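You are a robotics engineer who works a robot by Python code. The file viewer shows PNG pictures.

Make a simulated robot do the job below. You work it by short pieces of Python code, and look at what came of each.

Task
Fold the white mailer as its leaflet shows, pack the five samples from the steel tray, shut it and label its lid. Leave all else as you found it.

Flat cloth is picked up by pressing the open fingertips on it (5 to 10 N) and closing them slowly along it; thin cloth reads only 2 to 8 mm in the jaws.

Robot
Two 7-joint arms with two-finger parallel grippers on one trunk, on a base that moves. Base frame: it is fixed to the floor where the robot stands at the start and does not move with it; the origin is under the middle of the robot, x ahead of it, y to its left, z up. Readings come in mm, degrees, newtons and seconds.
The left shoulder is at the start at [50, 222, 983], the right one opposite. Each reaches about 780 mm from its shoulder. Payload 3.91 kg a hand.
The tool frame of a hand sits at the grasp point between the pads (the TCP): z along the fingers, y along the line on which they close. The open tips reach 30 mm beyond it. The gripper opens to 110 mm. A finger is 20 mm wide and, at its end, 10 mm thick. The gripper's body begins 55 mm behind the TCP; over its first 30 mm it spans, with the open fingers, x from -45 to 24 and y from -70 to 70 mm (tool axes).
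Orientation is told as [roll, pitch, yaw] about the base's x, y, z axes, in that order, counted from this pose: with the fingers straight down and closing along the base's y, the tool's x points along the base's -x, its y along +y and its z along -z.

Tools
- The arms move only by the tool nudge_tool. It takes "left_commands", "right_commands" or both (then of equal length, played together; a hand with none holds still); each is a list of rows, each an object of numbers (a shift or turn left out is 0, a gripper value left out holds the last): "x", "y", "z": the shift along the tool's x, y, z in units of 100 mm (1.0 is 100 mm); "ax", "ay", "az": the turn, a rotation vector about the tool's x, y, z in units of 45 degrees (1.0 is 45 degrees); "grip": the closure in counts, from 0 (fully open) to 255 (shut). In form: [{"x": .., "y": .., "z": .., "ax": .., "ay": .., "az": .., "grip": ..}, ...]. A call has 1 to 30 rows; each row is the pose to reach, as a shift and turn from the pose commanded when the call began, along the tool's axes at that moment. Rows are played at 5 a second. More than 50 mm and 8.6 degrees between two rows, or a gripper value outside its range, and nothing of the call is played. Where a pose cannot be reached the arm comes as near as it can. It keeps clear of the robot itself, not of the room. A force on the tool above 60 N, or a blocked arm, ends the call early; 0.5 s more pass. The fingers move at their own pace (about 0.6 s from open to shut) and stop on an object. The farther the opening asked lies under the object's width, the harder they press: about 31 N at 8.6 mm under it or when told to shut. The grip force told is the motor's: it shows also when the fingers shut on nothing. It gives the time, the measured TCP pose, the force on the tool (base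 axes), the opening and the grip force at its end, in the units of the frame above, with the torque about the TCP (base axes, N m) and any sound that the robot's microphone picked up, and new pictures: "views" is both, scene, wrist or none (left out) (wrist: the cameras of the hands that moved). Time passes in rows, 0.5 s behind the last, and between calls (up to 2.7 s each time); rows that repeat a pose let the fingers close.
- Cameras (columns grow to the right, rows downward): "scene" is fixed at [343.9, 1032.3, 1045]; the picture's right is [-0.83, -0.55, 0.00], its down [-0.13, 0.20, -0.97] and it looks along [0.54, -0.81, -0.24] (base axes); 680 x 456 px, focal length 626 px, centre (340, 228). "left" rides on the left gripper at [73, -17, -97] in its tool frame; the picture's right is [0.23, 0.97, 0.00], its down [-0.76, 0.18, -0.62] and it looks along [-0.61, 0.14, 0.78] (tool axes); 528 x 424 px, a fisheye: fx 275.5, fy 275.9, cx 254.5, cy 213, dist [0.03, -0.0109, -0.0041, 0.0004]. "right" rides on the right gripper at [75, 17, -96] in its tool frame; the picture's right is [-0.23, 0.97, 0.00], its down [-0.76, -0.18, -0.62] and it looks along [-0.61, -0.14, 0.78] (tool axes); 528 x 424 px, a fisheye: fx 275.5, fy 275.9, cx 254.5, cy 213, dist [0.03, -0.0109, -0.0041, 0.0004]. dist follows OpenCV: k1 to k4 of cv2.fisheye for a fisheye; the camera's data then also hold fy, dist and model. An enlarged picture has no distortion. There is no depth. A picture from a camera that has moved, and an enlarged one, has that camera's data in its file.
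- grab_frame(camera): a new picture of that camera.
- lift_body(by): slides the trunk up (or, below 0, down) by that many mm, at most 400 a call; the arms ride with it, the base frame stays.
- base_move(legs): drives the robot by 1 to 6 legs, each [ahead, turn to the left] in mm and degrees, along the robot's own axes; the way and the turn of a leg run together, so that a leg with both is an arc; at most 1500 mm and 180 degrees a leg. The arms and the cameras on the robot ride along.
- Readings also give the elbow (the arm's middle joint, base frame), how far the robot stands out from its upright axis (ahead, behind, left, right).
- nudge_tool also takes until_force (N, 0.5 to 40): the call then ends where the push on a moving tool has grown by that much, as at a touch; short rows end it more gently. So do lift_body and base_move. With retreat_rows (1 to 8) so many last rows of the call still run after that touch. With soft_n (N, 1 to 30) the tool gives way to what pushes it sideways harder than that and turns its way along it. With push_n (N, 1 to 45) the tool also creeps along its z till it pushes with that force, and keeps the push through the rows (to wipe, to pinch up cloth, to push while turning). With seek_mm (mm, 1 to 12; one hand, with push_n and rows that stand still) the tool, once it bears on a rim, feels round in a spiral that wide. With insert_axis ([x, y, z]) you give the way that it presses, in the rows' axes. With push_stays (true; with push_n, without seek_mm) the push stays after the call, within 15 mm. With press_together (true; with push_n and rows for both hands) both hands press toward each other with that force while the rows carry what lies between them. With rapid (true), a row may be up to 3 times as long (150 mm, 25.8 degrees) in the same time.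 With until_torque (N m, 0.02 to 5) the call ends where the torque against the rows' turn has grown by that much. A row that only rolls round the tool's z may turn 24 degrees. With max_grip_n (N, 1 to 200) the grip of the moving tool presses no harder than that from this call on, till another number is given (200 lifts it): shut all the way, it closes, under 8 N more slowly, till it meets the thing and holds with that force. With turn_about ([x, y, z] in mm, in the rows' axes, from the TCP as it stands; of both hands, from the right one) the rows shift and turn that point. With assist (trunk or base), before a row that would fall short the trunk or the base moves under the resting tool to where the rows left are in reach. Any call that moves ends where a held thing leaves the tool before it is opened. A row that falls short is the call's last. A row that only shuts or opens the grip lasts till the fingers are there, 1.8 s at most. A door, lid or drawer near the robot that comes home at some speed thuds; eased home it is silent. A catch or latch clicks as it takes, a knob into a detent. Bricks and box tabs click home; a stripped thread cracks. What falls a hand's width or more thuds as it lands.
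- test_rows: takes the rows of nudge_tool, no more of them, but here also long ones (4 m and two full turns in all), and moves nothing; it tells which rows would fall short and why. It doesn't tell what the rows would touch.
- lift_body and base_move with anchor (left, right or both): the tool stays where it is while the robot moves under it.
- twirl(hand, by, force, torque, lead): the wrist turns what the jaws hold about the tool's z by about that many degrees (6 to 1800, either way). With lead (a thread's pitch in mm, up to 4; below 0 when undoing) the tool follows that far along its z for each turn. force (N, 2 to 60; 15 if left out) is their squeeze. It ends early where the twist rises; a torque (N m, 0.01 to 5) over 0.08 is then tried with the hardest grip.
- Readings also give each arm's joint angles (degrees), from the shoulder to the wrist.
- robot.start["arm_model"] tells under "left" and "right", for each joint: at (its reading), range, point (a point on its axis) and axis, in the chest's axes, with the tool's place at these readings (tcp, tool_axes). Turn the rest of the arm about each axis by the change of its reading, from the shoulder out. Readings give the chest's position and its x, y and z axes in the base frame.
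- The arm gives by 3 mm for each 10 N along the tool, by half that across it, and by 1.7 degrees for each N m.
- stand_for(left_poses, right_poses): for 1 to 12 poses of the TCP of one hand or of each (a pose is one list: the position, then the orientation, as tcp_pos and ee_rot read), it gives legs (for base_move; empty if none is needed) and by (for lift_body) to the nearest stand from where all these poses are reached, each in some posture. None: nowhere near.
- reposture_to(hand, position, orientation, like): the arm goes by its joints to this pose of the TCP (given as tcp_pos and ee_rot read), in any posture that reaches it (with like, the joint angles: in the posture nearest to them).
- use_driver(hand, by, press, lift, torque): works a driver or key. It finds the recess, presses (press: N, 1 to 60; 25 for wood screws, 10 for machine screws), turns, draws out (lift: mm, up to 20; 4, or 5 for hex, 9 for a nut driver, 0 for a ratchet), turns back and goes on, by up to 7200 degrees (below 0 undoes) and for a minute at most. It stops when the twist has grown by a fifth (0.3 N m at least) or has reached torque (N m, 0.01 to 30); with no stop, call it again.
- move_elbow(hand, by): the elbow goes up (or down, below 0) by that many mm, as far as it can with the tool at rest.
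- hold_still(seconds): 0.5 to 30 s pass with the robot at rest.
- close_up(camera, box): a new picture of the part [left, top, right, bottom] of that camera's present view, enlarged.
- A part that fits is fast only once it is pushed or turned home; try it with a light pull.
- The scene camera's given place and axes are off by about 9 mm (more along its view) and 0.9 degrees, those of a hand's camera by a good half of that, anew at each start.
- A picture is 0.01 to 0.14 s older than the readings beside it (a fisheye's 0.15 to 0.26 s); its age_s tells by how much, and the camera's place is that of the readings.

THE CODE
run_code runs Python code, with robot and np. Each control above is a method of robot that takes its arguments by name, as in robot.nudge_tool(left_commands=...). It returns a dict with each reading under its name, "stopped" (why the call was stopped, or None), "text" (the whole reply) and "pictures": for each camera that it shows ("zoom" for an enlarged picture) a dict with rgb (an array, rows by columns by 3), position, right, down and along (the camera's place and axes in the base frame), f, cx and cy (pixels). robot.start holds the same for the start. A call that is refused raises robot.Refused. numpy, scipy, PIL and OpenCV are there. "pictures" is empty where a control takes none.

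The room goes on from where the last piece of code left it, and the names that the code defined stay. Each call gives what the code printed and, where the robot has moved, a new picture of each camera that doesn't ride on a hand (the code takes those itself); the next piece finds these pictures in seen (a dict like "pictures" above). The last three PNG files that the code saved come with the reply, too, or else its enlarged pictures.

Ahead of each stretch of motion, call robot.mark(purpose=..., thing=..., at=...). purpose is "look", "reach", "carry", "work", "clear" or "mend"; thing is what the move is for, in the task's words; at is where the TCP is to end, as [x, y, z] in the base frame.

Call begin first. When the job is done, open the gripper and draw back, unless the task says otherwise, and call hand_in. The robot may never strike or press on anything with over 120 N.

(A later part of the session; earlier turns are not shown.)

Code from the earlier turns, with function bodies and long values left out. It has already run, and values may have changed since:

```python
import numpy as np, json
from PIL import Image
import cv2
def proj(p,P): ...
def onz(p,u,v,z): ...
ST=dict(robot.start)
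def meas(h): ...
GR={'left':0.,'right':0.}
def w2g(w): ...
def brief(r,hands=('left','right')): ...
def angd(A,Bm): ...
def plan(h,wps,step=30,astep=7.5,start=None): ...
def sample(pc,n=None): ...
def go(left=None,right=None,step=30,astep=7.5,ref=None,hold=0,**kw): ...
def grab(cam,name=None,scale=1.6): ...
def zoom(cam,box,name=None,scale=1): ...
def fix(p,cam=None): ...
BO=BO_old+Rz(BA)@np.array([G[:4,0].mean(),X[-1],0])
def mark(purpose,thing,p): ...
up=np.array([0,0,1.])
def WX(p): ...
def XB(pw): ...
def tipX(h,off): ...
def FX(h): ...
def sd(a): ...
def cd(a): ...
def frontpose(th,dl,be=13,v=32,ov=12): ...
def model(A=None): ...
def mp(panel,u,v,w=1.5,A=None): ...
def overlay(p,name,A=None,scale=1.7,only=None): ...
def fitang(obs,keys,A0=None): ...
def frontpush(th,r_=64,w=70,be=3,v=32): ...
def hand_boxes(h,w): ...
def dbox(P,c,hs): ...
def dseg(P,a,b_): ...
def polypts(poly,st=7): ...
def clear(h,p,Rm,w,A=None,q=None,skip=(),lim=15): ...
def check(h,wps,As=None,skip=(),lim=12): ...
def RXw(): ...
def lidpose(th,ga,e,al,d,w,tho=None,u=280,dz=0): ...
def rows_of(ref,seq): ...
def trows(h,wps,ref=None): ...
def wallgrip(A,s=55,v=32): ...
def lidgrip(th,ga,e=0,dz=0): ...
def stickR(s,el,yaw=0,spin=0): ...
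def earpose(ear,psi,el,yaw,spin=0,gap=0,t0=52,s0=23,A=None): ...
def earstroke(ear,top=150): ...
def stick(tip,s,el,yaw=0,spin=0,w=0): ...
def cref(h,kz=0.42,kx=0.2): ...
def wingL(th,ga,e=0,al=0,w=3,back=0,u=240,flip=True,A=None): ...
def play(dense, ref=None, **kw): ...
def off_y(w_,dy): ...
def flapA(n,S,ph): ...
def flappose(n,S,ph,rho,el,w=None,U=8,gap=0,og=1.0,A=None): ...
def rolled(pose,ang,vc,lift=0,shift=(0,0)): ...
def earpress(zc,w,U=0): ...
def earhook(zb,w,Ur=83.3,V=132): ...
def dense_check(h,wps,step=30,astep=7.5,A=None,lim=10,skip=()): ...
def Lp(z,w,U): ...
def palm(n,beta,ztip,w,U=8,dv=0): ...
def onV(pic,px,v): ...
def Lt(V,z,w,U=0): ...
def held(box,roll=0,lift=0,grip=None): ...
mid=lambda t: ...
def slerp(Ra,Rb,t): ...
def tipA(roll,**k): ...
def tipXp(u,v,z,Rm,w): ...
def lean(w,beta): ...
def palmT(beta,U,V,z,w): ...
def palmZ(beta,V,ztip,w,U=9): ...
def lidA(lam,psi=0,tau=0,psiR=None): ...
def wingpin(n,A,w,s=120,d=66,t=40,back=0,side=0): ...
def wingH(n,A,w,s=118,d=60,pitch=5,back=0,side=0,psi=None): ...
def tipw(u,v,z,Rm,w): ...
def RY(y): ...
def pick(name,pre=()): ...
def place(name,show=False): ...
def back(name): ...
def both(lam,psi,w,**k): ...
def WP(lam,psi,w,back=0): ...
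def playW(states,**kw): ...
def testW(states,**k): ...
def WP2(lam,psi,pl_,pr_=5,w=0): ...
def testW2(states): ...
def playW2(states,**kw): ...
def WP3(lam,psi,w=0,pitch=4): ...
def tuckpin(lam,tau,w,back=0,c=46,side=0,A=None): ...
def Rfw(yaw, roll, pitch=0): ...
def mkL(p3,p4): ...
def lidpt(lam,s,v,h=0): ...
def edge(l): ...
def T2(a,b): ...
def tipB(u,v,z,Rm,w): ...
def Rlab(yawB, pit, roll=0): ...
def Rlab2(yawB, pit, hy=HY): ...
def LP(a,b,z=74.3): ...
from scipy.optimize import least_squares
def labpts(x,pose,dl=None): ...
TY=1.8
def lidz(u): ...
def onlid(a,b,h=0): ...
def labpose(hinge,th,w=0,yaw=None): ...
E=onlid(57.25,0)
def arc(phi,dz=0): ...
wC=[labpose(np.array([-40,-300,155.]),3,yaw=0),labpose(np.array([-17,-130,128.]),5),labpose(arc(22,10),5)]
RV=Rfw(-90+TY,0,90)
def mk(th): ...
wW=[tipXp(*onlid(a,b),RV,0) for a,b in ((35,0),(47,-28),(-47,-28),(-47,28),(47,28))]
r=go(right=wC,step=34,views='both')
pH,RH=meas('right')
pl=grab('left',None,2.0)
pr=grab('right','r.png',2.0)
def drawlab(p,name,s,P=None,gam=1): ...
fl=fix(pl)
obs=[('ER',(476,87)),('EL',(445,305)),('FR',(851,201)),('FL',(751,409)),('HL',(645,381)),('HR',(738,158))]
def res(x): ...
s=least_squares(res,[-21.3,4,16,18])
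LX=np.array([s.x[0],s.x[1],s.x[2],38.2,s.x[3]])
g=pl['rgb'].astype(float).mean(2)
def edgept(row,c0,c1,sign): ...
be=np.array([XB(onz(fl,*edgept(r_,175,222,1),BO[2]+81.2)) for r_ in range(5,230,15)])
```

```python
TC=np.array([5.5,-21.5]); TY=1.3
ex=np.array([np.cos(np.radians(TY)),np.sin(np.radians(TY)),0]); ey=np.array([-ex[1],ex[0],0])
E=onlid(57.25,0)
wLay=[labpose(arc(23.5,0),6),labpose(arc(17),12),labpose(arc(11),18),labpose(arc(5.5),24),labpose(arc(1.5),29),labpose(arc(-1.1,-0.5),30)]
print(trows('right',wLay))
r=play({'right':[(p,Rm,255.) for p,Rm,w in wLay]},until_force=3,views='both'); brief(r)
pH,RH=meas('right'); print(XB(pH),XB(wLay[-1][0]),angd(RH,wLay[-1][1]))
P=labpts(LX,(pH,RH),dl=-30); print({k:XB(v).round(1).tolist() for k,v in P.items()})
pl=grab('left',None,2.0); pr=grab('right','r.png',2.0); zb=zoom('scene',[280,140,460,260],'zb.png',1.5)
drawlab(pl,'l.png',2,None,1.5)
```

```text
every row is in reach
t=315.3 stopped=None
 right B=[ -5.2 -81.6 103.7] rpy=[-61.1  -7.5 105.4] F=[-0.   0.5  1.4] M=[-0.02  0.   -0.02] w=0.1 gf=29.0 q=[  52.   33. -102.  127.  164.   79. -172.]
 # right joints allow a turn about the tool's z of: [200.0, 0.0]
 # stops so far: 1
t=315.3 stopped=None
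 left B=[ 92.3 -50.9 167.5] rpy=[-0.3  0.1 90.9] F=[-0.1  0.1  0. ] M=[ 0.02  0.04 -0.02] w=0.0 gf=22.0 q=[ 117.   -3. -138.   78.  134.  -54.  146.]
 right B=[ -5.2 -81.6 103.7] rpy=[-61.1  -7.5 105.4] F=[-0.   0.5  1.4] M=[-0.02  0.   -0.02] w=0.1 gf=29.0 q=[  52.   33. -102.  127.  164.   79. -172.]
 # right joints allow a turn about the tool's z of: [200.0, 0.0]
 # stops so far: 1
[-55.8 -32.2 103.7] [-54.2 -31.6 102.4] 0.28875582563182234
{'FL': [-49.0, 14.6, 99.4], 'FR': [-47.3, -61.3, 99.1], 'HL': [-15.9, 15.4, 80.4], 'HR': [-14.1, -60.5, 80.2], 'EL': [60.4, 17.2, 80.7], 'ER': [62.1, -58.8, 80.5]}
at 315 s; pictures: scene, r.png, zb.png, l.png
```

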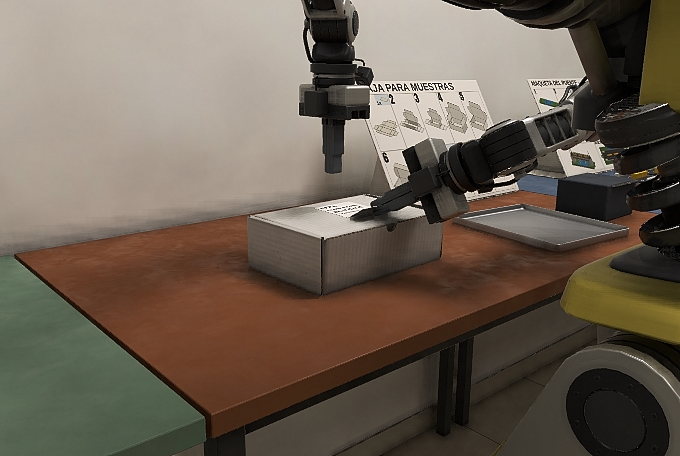

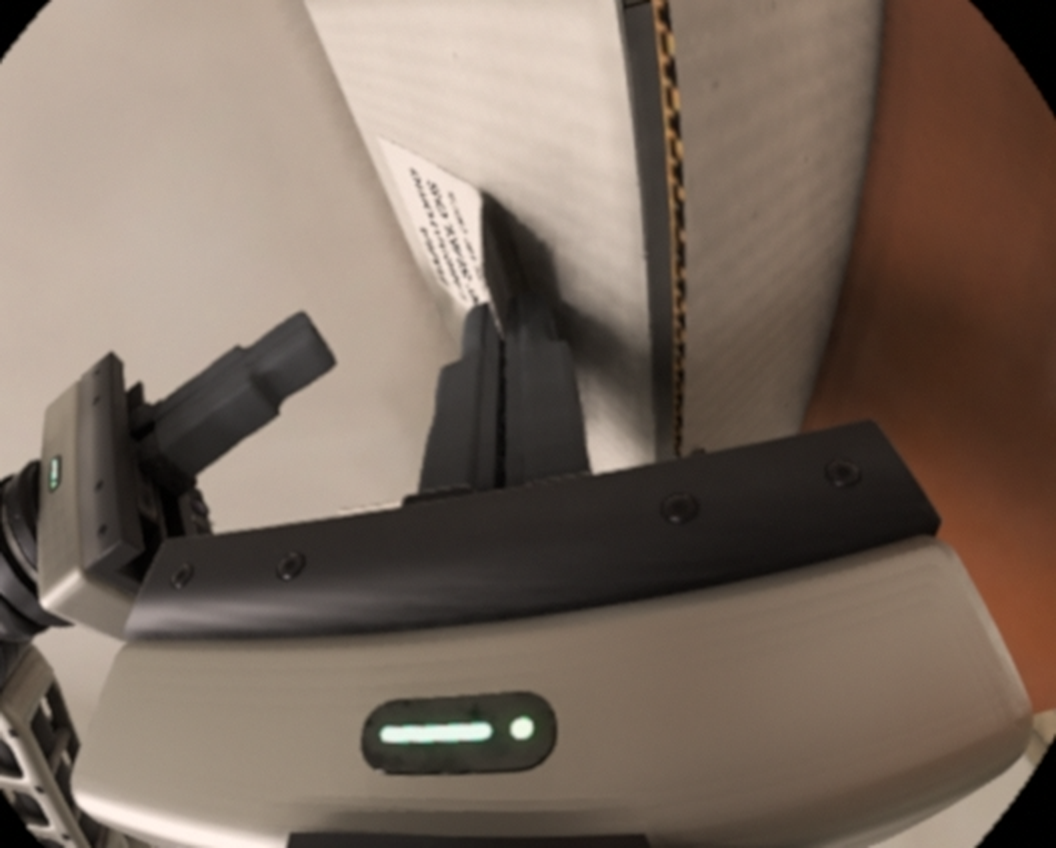

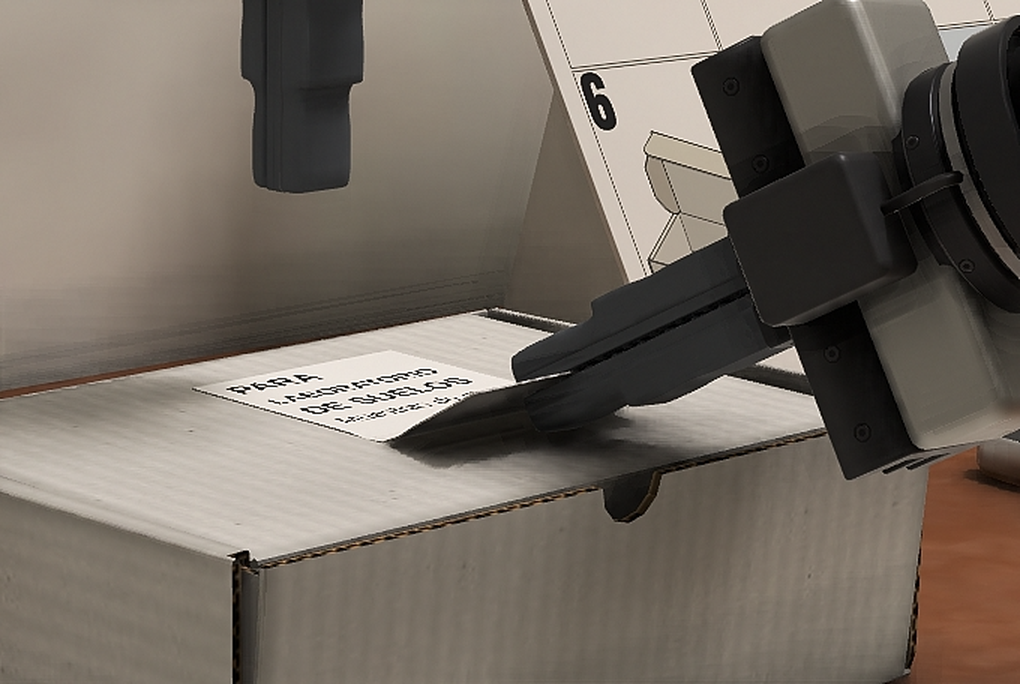

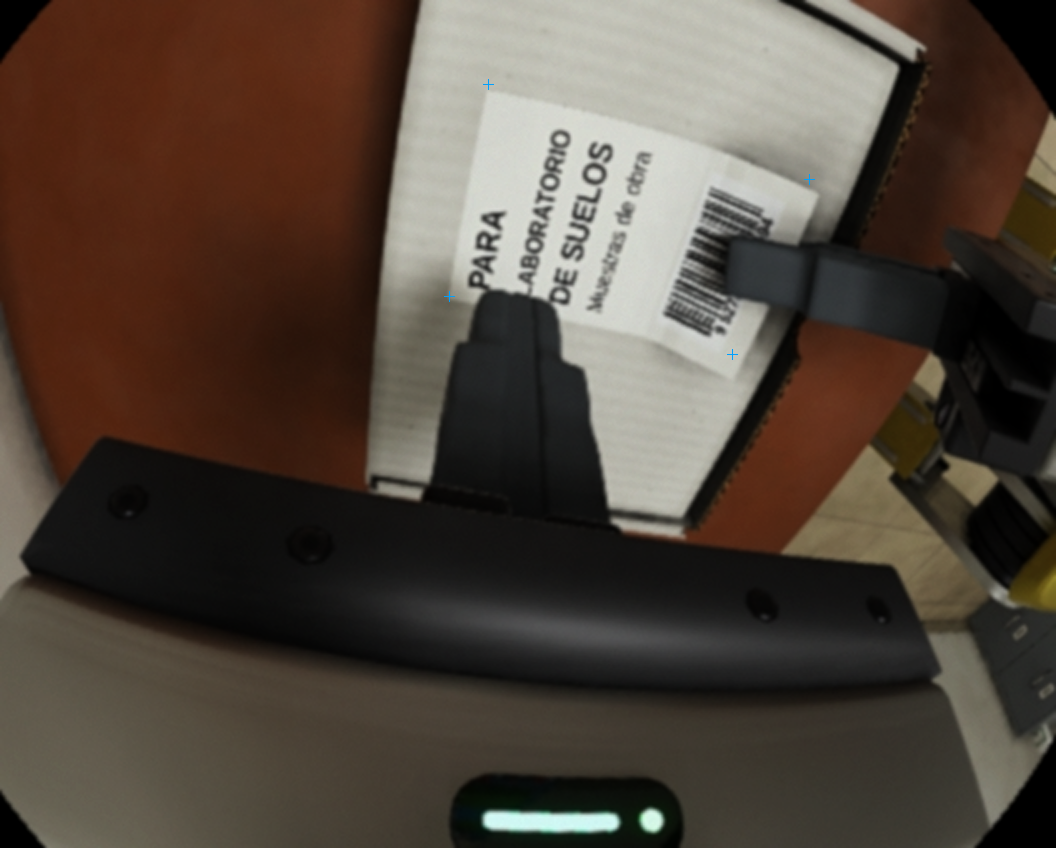

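```python
RV=Rfw(-90+TY,0,90)
mark('work','label, press it on the lid',tipXp(*onlid(33,0),RV,0)[0])
r=go(left=[tipXp(*onlid(34,3,24),RV,0,),tipXp(*onlid(33,0,8),RV,0,)+(16,)],step=34)
r=go(left=[tipXp(*onlid(33,0,-5),RV,0)],step=4,until_force=6,views='both'); brief(r)
print(tipX('left',[0,0,30]))
pl=grab('left','l.png',2.0); zb=zoom('scene',[280,140,460,260],'zb.png',1.5)
```

```text
t=316.5 stopped=None
 left B=[ 88.6 -68.  117.5] rpy=[ 0.2 -0.2 92.8] F=[ 0.2 -0.8 -0.4] M=[-0.01  0.02  0.02] w=0.0 gf=21.7 q=[ 107.   -5. -135.   74.  126.  -55.  153.]
 # left joints allow a turn about the tool's z of: [330.0, -20.0]
 # stops so far: 1
t=318.0 stopped=stopped in row 4 (left hand): the force on the tool changed by as much as was asked; the commanded pose now lies on the row's line, as far along as the tool got
 left B=[ 88.9 -68.5 110.3] rpy=[ 0.  -0.4 92.4] F=[0.4 0.3 1.3] M=[0.01 0.01 0.03] w=0.0 gf=22.4 q=[ 104.   -3. -132.   73.  121.  -56.  154.]
 # left joints allow a turn about the tool's z of: [330.0, -20.0]
 # stops so far: 1
 # stopped in row 4 (left hand): the force on the tool changed by as much as was asked; the commanded pose now lies on the row's line, as far along as the tool got
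t=318.0 stopped=stopped in row 4 (left hand): the force on the tool changed by as much as was asked; the commanded pose now lies on the row's line, as far along as the tool got
 left B=[ 88.9 -68.5 110.3] rpy=[ 0.  -0.4 92.4] F=[0.4 0.3 1.3] M=[0.01 0.01 0.03] w=0.0 gf=22.4 q=[ 104.   -3. -132.   73.  121.  -56.  154.]
 right B=[ -5.3 -81.8 103.3] rpy=[-61.   -7.5 105.5] F=[-0.5  0.2 -1.2] M=[-0.03  0.03 -0.01] w=0.1 gf=28.5 q=[  52.   33. -102.  127.  164.   78. -172.]
 # left joints allow a turn about the tool's z of: [330.0, -20.0]
 # stops so far: 1
 # stopped in row 4 (left hand): the force on the tool changed by as much as was asked; the commanded pose now lies on the row's line, as far along as the tool got
[ 38.5 -20.8  80.3]
at 318 s; pictures: scene, l.png, zb.png
```

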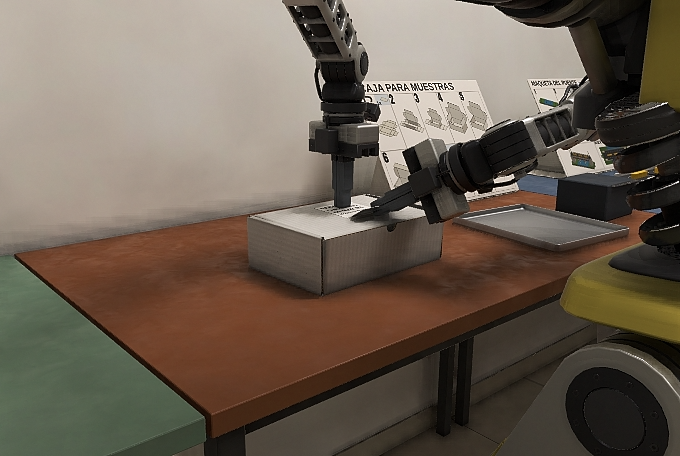

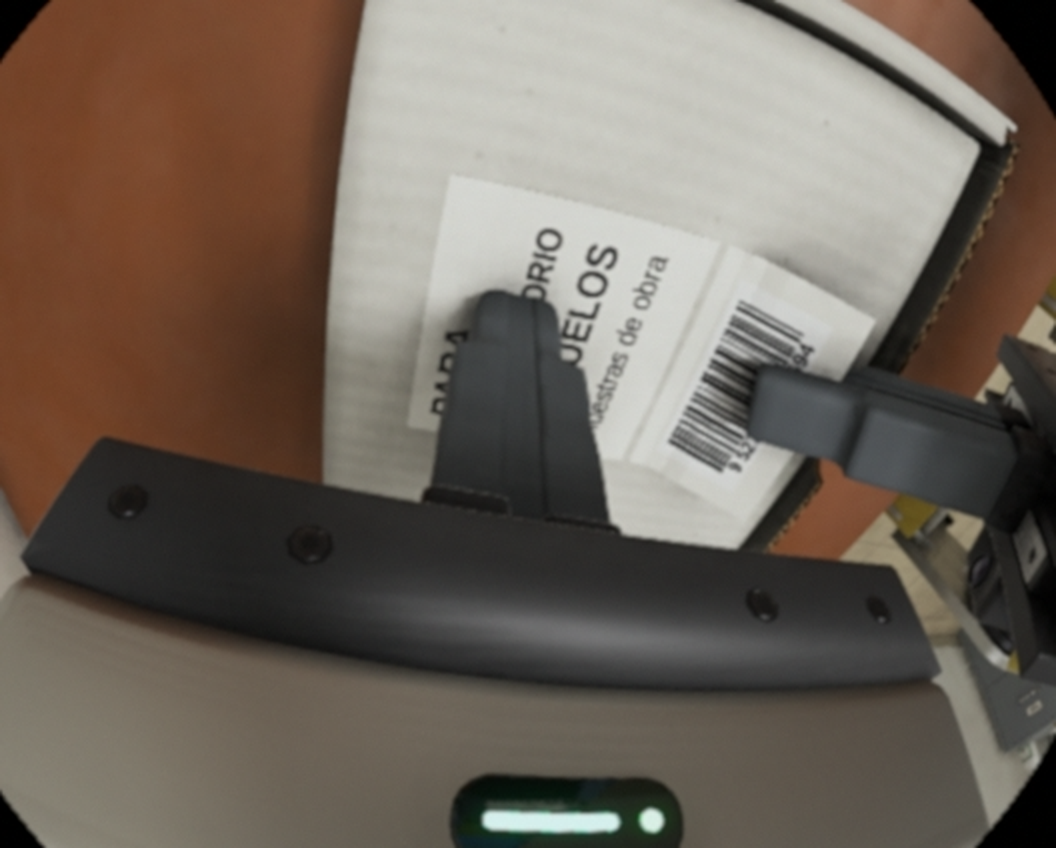

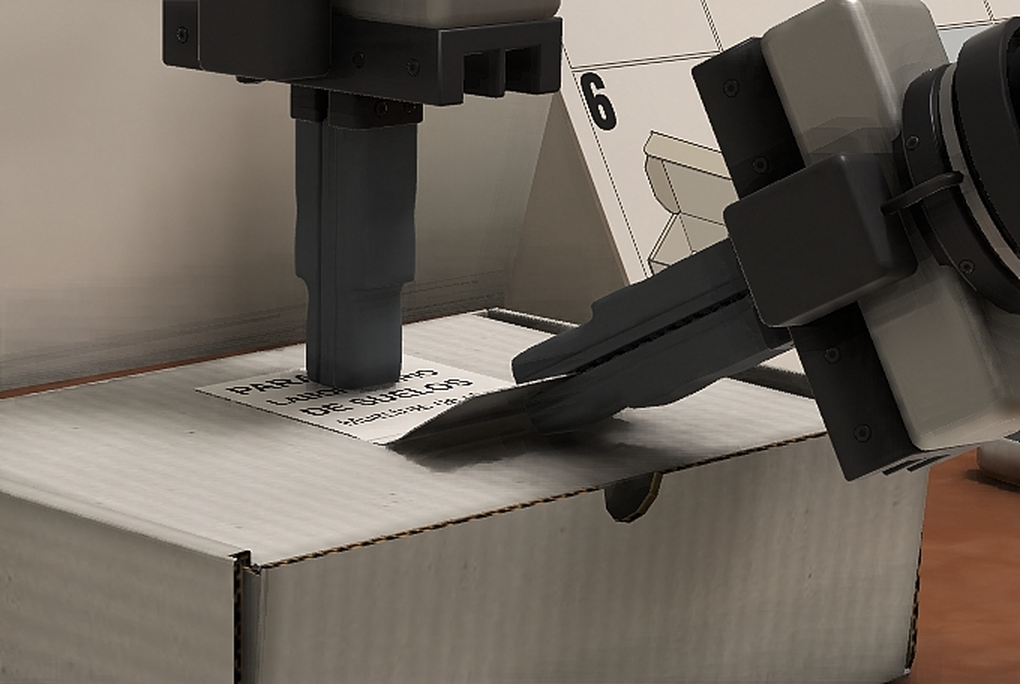

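```python
pH,RH=meas('right'); nrm=-RH[:,1]; print(RXw().T@nrm)
tip=pH+RH[:,2]*30
def tipW(t,Rm,g): return (t-Rm[:,2]*30,Rm,g)
Rth=lambda th:labpose(E,th)[1]
g6=w2g(6)
d=[tipW(tip+nrm*2.2,RH,g6),tipW(tip+nrm*2.5-RH[:,2]*10,Rth(28.5),g6),tipW(tip+nrm*2.5-RH[:,2]*22,Rth(26),g6),tipW(tip+nrm*4-RH[:,2]*34+RXw()@np.array([0,-8,0]),Rth(22),g6)]
far=[(tipXp(-75,-90,125,Rth(16),20)),(tipXp(-70,-250,150,Rth(6),70))]
save=GR['right']; GR['right']=g6
d2=sample(plan('right',far,38,8,start=d[-1][:2])); GR['right']=save
print(trows('right',d+d2))
for p_,R_,g_ in d+d2: print(XB(p_+R_[:,2]*30).round(),round(110*(1-g_/255)),clear('right',p_,R_,110*(1-g_/255),lidA(-1.1,92,93),None,(),8))
```

```text
[0.5 0.  0.9]
every row is in reach
[-30. -24.  91.] 6 {'f+:Lid': 0}
[-38. -27.  96.] 6 {'f+:Lid': 5}
[-48. -30. 102.] 6 {}
[-57. -42. 109.] 6 {}
[-69. -74. 120.] 15 {}
[ -74. -108.  128.] 26 {}
[ -73. -143.  133.] 37 {}
[ -72. -179.  139.] 48 {}
[ -71. -214.  144.] 59 {}
[ -70. -250.  150.] 70 {}
at 318 s; pictures: scene
```

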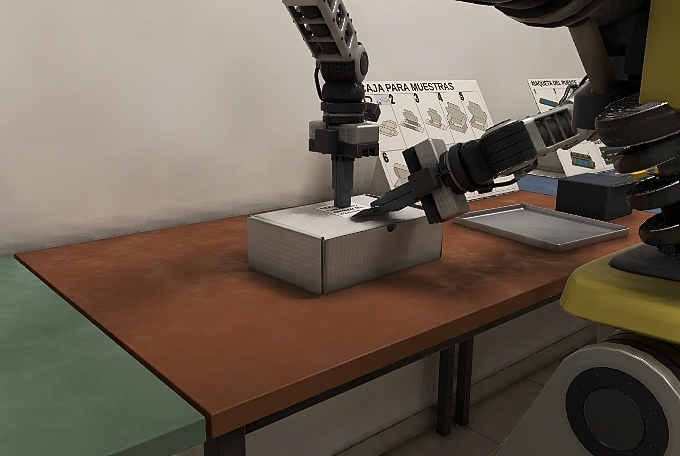

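```python
pL,RLm=meas('left')
mark('work','label, press it on the lid',pL)
r=play({'left':[(pL,RLm,255.)]*3},push_n=8,push_stays=True)
mark('clear','label',d2[-1][0])
r=play({'right':d+d2},views='both',quiet=True); brief(r)
print(tipX('left',[0,0,30]))
pl=grab('left',None,2.0); drawlab(pl,'l.png',2,None,1.5); zb=zoom('scene',[280,140,460,260],'zb.png',1.5); grab('right','r.png',1.5)
```

```text
t=318.8 stopped=None
 left B=[ 88.7 -68.7 110.1] rpy=[-0.1 -0.3 92.4] F=[-1.4  2.5 10. ] M=[-0.01  0.01 -0.03] w=0.0 gf=21.8 q=[ 104.   -3. -132.   73.  121.  -56.  154.]
 # left joints allow a turn about the tool's z of: [330.0, -20.0]
 # stops so far: 1
t=321.3 stopped=None
 left B=[ 88.6 -68.8 110.1] rpy=[ 0.  -0.3 92.4] F=[-2.2  1.1  8.9] M=[-0.02 -0.03  0.05] w=0.0 gf=22.0 q=[ 104.   -3. -132.   73.  121.  -56.  154.]
 right B=[ -43.8 -308.6  153.2] rpy=[-83.8  -1.7 107.6] F=[ 0.   0.3 -0.3] M=[ 0.03 -0.02 -0.01] w=70.0 gf=0.0 q=[  57.   85. -121.  135.  104.   58. -137.]
 # right joints allow a turn about the tool's z of: [310.0, -30.0]
 # stops so far: 1
[ 38.3 -21.1  80.1]
at 321 s; pictures: scene, l.png, zb.png, r.png
```

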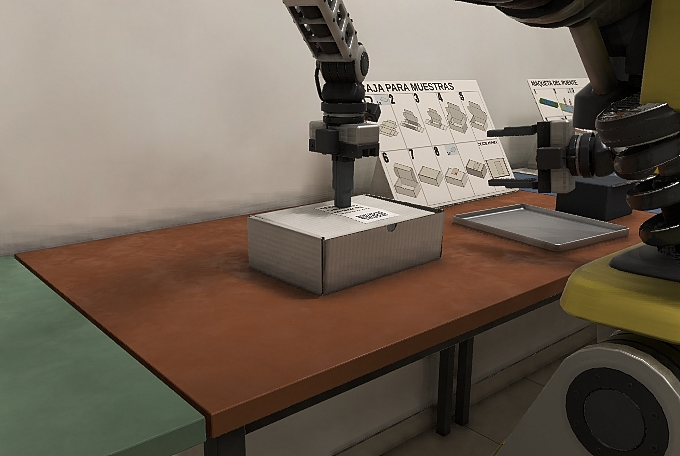

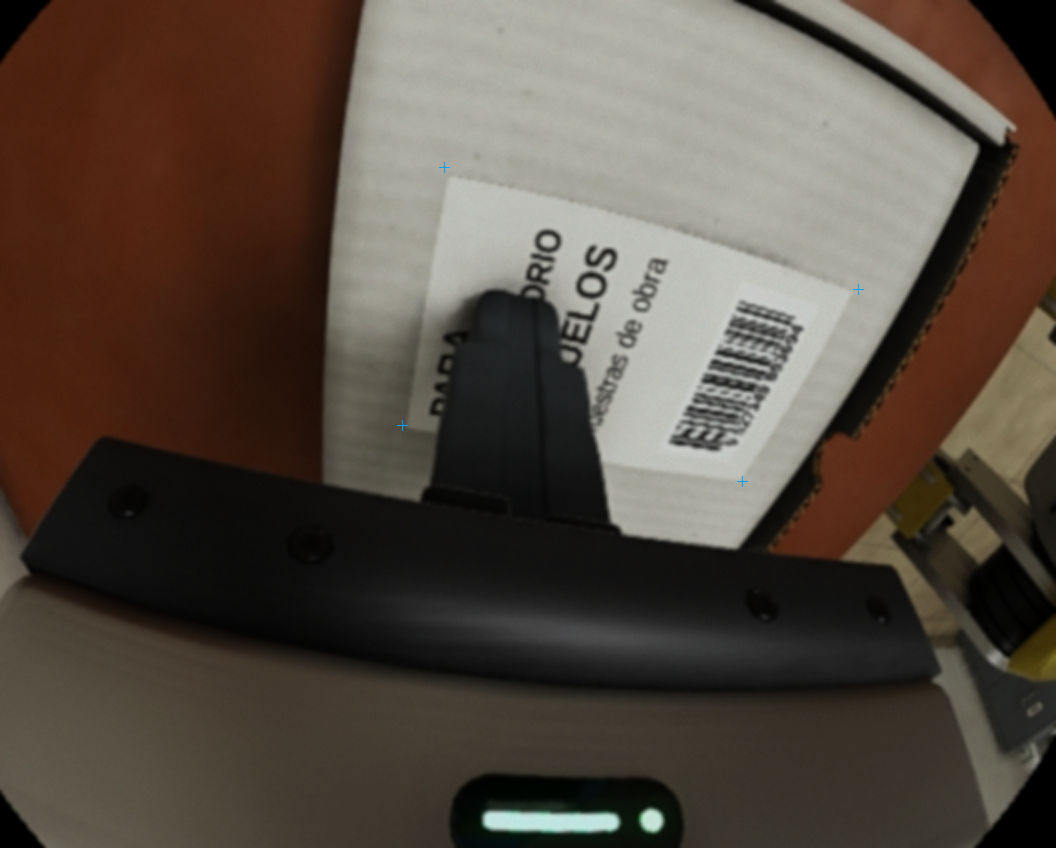

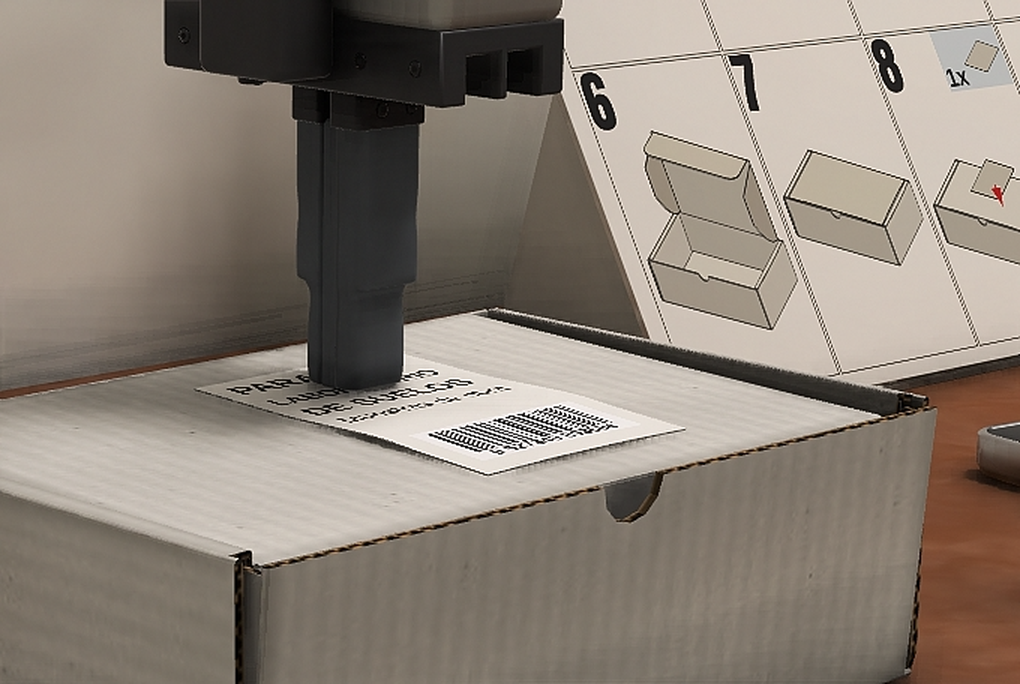

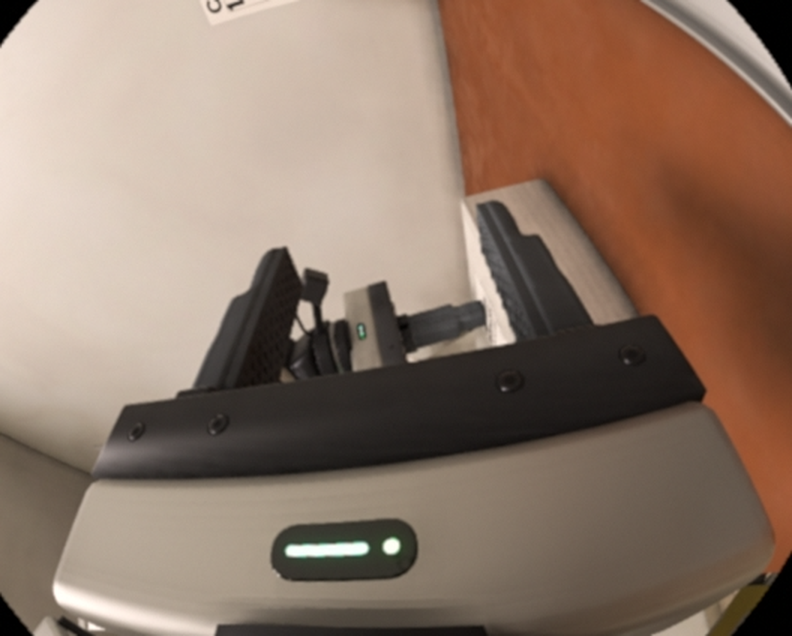

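```python
pL,RLm=meas('left'); t_=tipX('left',[0,0,30]); off=t_-onlid(33,0); print(off)
def wp(a,b): return (WX(onlid(a,b)+[0,0,off[2]])-RLm[:,2]*30,RLm,255.)
d=[wp(a,0.5) for a in (27,17,6,-5,-16,-27,-38,-46)]
mark('work','label, smooth it down',d[-1][0])
r=play({'left':d},push_n=6,views='both')
print(tipX('left',[0,0,30]))
pl=grab('left',None,2.0); drawlab(pl,'l.png',2,None,1.5); zb=zoom('scene',[280,170,420,264],'zb.png',1.5)
```

```text
[-0.2 -0.4 -0.2]
t=323.3 stopped=None
 left B=[ 12.9 -71.1 110.5] rpy=[-0.6  0.  92.3] F=[ 3.9 -0.8  6.9] M=[-0.07 -0.23  0.03] w=0.0 gf=22.1 q=[ 111.   -3. -133.   94.  115.  -48.  171.]
 # left joints allow a turn about the tool's z of: [340.0, -10.0]
 # stops so far: 1
[-37.1 -22.   80.5]
at 323 s; pictures: scene, l.png, zb.png
```

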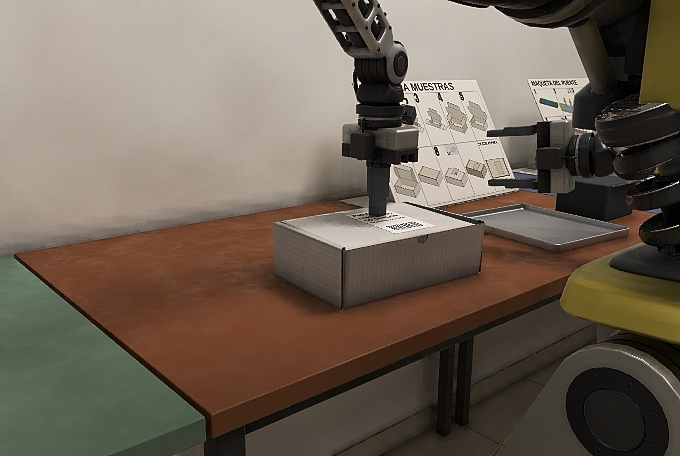

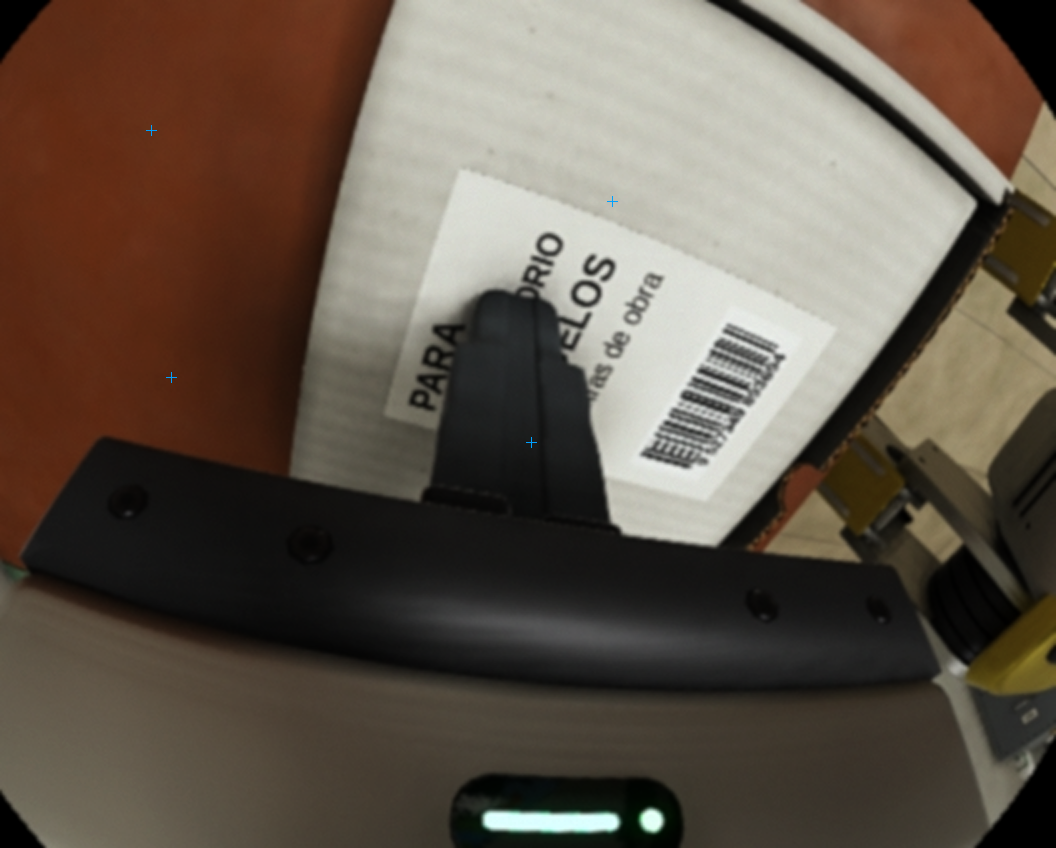

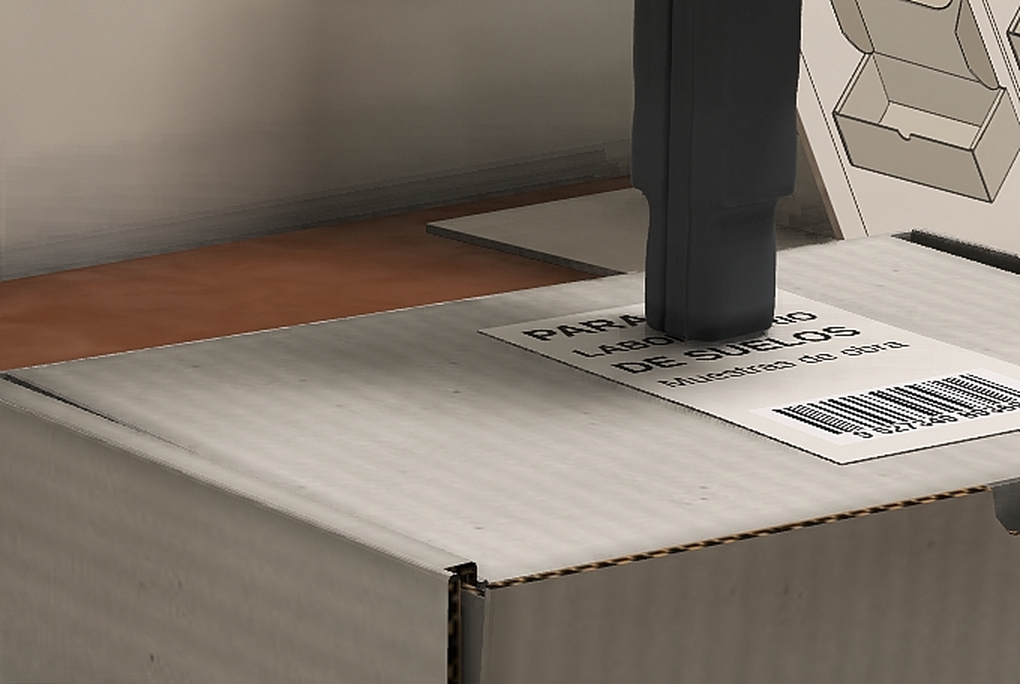

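```python
fl=fix(pl)
C={k:XB(onz(fl,px[0]/2,px[1]/2,BO[2]+z)) for k,px,z in (('ER',(461,168),80.9),('EL',(384,415),80.9),('FR',(836,326),78.9),('FL',(708,500),78.9))}
print({k:v.round(1).tolist() for k,v in C.items()})
c2=np.mean(list(C.values()),0); e2=(C['ER']+C['EL']-C['FR']-C['FL'])/2; print(c2,np.linalg.norm(e2),np.degrees(np.arctan2(e2[1],e2[0]))); e2/=np.linalg.norm(e2)
print('lid FR',XB(onz(fl,977/2,205/2,BO[2]+78.5)))
def dab(a,h,yaw): return tipXp(*(c2+e2*a+[0,0,h]),Rfw(yaw,0,90),0)
t_=tipX('left',[0,0,30]); print(t_,(t_-c2)@e2)
path=[tipXp(*(t_+[0,0,6]),Rfw(-91,0,90),0),dab(4,6,-98),dab(0,1,-99),dab(0,6,-100),dab(-34,6,-107),dab(-38,1,-108),tipXp(-90,10,150,Rfw(-108,0,90),30),tipXp(-40,190,200,Rfw(-108,0,90),70)]
print(trows('left',sample(plan('left',path,30,8))))
zb=zoom('scene',[340,195,450,269],'zb.png',1.5)
```

```text
{'ER': [-15.2, -59.8, 80.9], 'EL': [-7.7, 14.5, 80.9], 'FR': [-125.1, -49.3, 78.9], 'FL': [-119.2, 24.4, 78.9]}
[-66.8 -17.6  79.9] 111.154846516788 -5.254705206869144
lid FR [-152.  -101.5   78.5]
[-37.1 -22.   80.5] 29.967133610876754
every row is in reach
at 323 s; pictures: scene, zb.png
```

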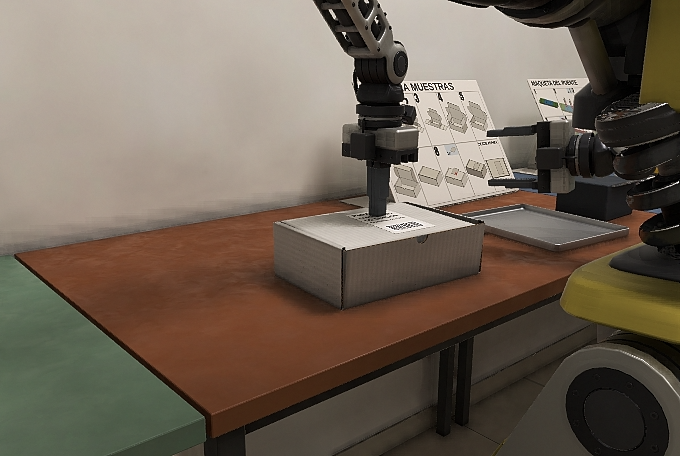

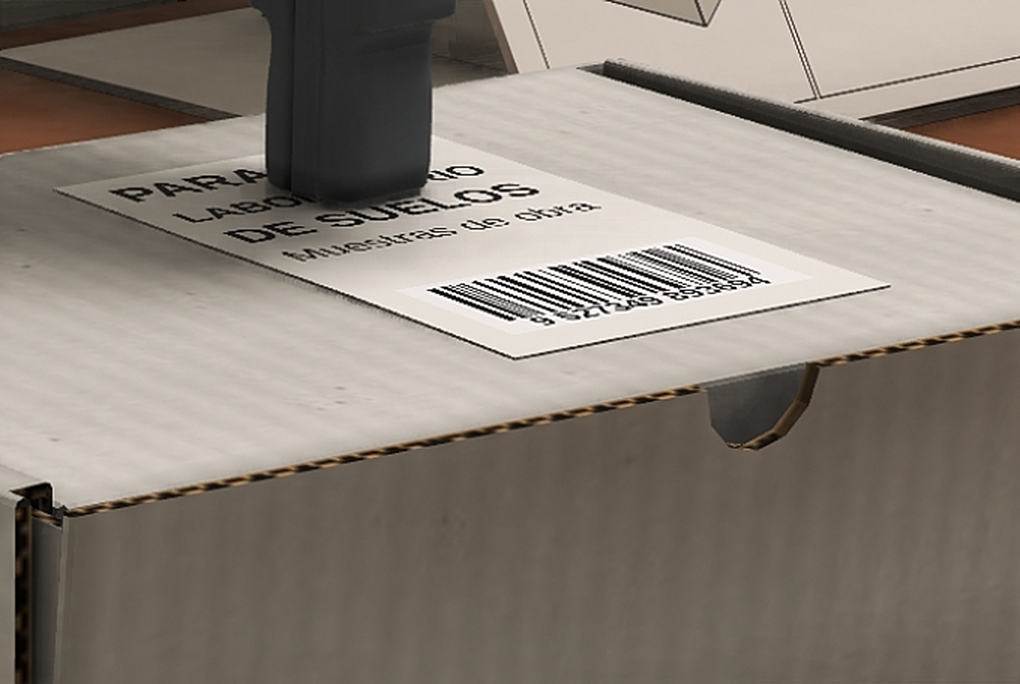

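```python
def dabat(a,yaw,ref=None):
    t_=tipX('left',[0,0,30]); Rn=meas('left')[1]; tg=c2+e2*a; zl=79.9+a*0.019
    Ry_=Rfw(yaw,0,90); Rm_=slerp(Rn,Ry_,.3)
    d=[tipXp(*(t_+(tg-t_)*[.1,.1,0]+[0,0,8]),Rm_,0),tipXp(*(t_+(tg-t_)*[.85,.85,0]+[0,0,8]),Ry_,0),tipXp(tg[0],tg[1],zl+2,Ry_,0)]
    mark('work','label, press it on the lid',tipXp(tg[0],tg[1],zl,Ry_,0)[0])
    r=play({'left':[(p,R_,255.) for p,R_,_ in d]},ref={'left':cref('left')},quiet=True)
    print('above',tipX('left',[0,0,30]),ST['left_contact_force'],r['stopped'])
    p,R_=meas('left')
    r=play({'left':[(p,R_,255.)]*5},push_n=10,views='wrist')
    print('pressed',tipX('left',[0,0,30]))
dabat(-3,-97)
zb=zoom('scene',[340,195,450,269],'zb1.png',1.5)
dabat(-40,-104)
zb=zoom('scene',[340,195,450,269],'zb2.png',1.5); grab('left','l.png',2)
```

```text
above [-70.8 -17.7  80.6] [-0.3, -0.1, -0.4] None
t=325.5 stopped=None
 left B=[-20.3 -65.9 109.9] rpy=[ 0.4  0.  84.2] F=[ 0.   1.4 10.1] M=[ 0.04 -0.02 -0.02] w=0.0 gf=22.1 q=[ 112.   -2. -132.  101.  112.  -46.  170.]
 # left joints allow a turn about the tool's z of: [340.0, -20.0]
 # stops so far: 1
pressed [-70.8 -16.2  79.9]
above [-106.   -14.8   81.2] [-0.1, 0.2, 0.5] None
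t=327.9 stopped=None
 left B=[-56.  -65.2 108.4] rpy=[ 0.  -0.1 77.3] F=[-2.2  0.9 11.4] M=[ 0.1  -0.02 -0.03] w=0.0 gf=22.3 q=[ 115.   -3. -132.  108.  106.  -43.  172.]
 # left joints allow a turn about the tool's z of: [340.0, 0.0]
 # stops so far: 1
pressed [-106.3  -14.8   78.4]
at 328 s; pictures: scene, zb1.png, zb2.png, l.png
```

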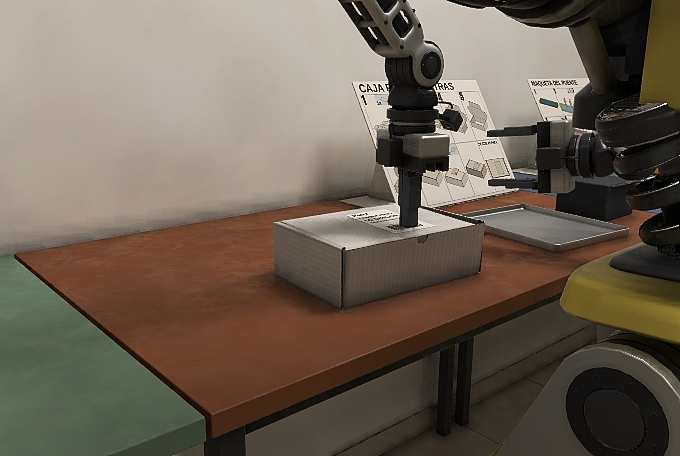

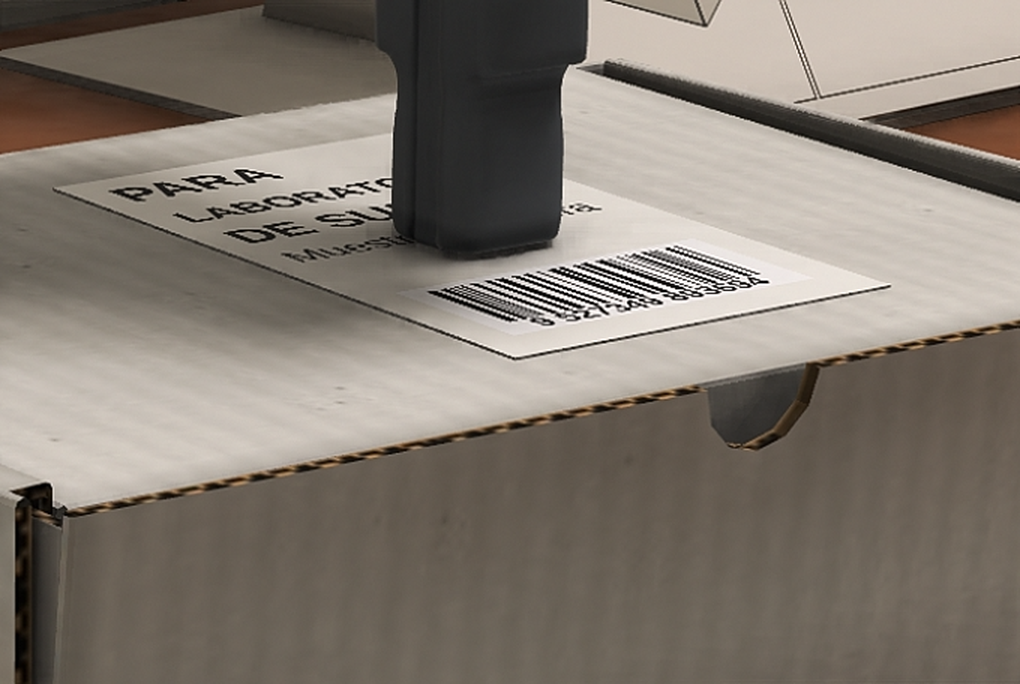

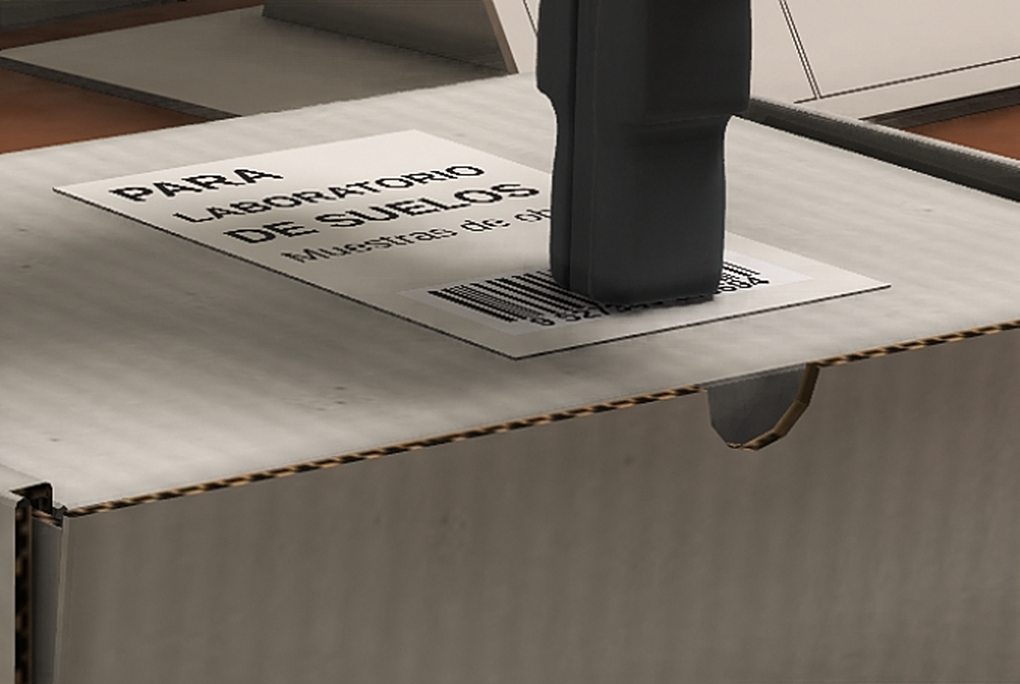

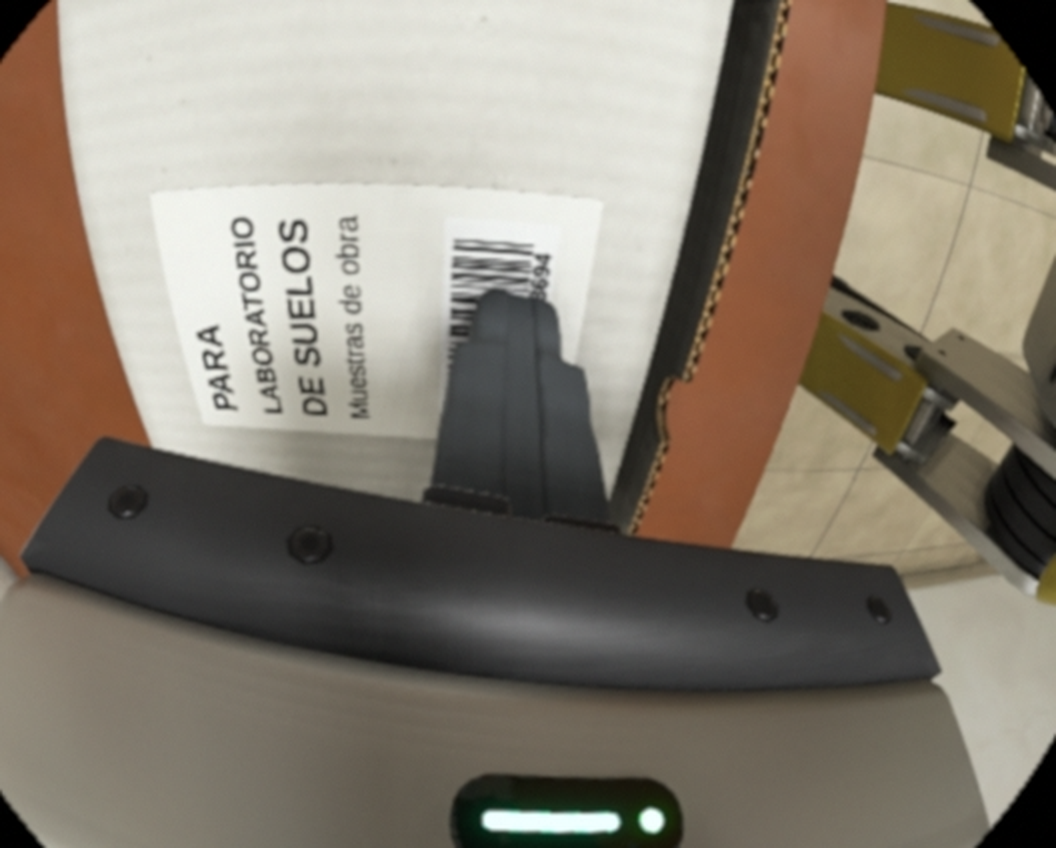

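```python
t_=tipX('left',[0,0,30]); Rn=meas('left')[1]
w=[tipXp(*(t_+[1,0,22]),Rn,0,)+(22,),tipXp(-70,30,235,Rfw(-108,0,90),100)]
print(trows('left',w))
mark('clear','label and lid of the mailer',w[-1][0])
r=go(left=w,step=36,ref={'left':cref('left')},views='both'); brief(r)
pl=grab('left','l.png',2); zb=zoom('scene',[260,185,500,320],'zb.png',1.5); zt=zoom('scene',[440,150,680,290],'zt.png',1.5)
```

```text
every row is in reach
t=329.6 stopped=None
 left B=[-21.4 -19.1 265.8] rpy=[-0.1  0.3 72.9] F=[-0.6 -0.8  0.2] M=[ 0.05  0.   -0.01] w=99.9 gf=0.0 q=[ 129.   16. -120.  110.  123.  -64.  149.]
 # left joints allow a turn about the tool's z of: [330.0, -50.0]
 # stops so far: 1
t=329.6 stopped=None
 left B=[-21.4 -19.1 265.8] rpy=[-0.1  0.3 72.9] F=[-0.6 -0.8  0.2] M=[ 0.05  0.   -0.01] w=99.9 gf=0.0 q=[ 129.   16. -120.  110.  123.  -64.  149.]
 right B=[ -43.8 -309.7  152. ] rpy=[-83.8  -1.7 107.5] F=[0.  0.3 0.7] M=[ 0.02 -0.03  0.03] w=70.0 gf=0.1 q=[  57.   85. -121.  135.  104.   58. -138.]
 # left joints allow a turn about the tool's z of: [330.0, -50.0]
 # stops so far: 1
at 330 s; pictures: scene, l.png, zb.png, zt.png
```

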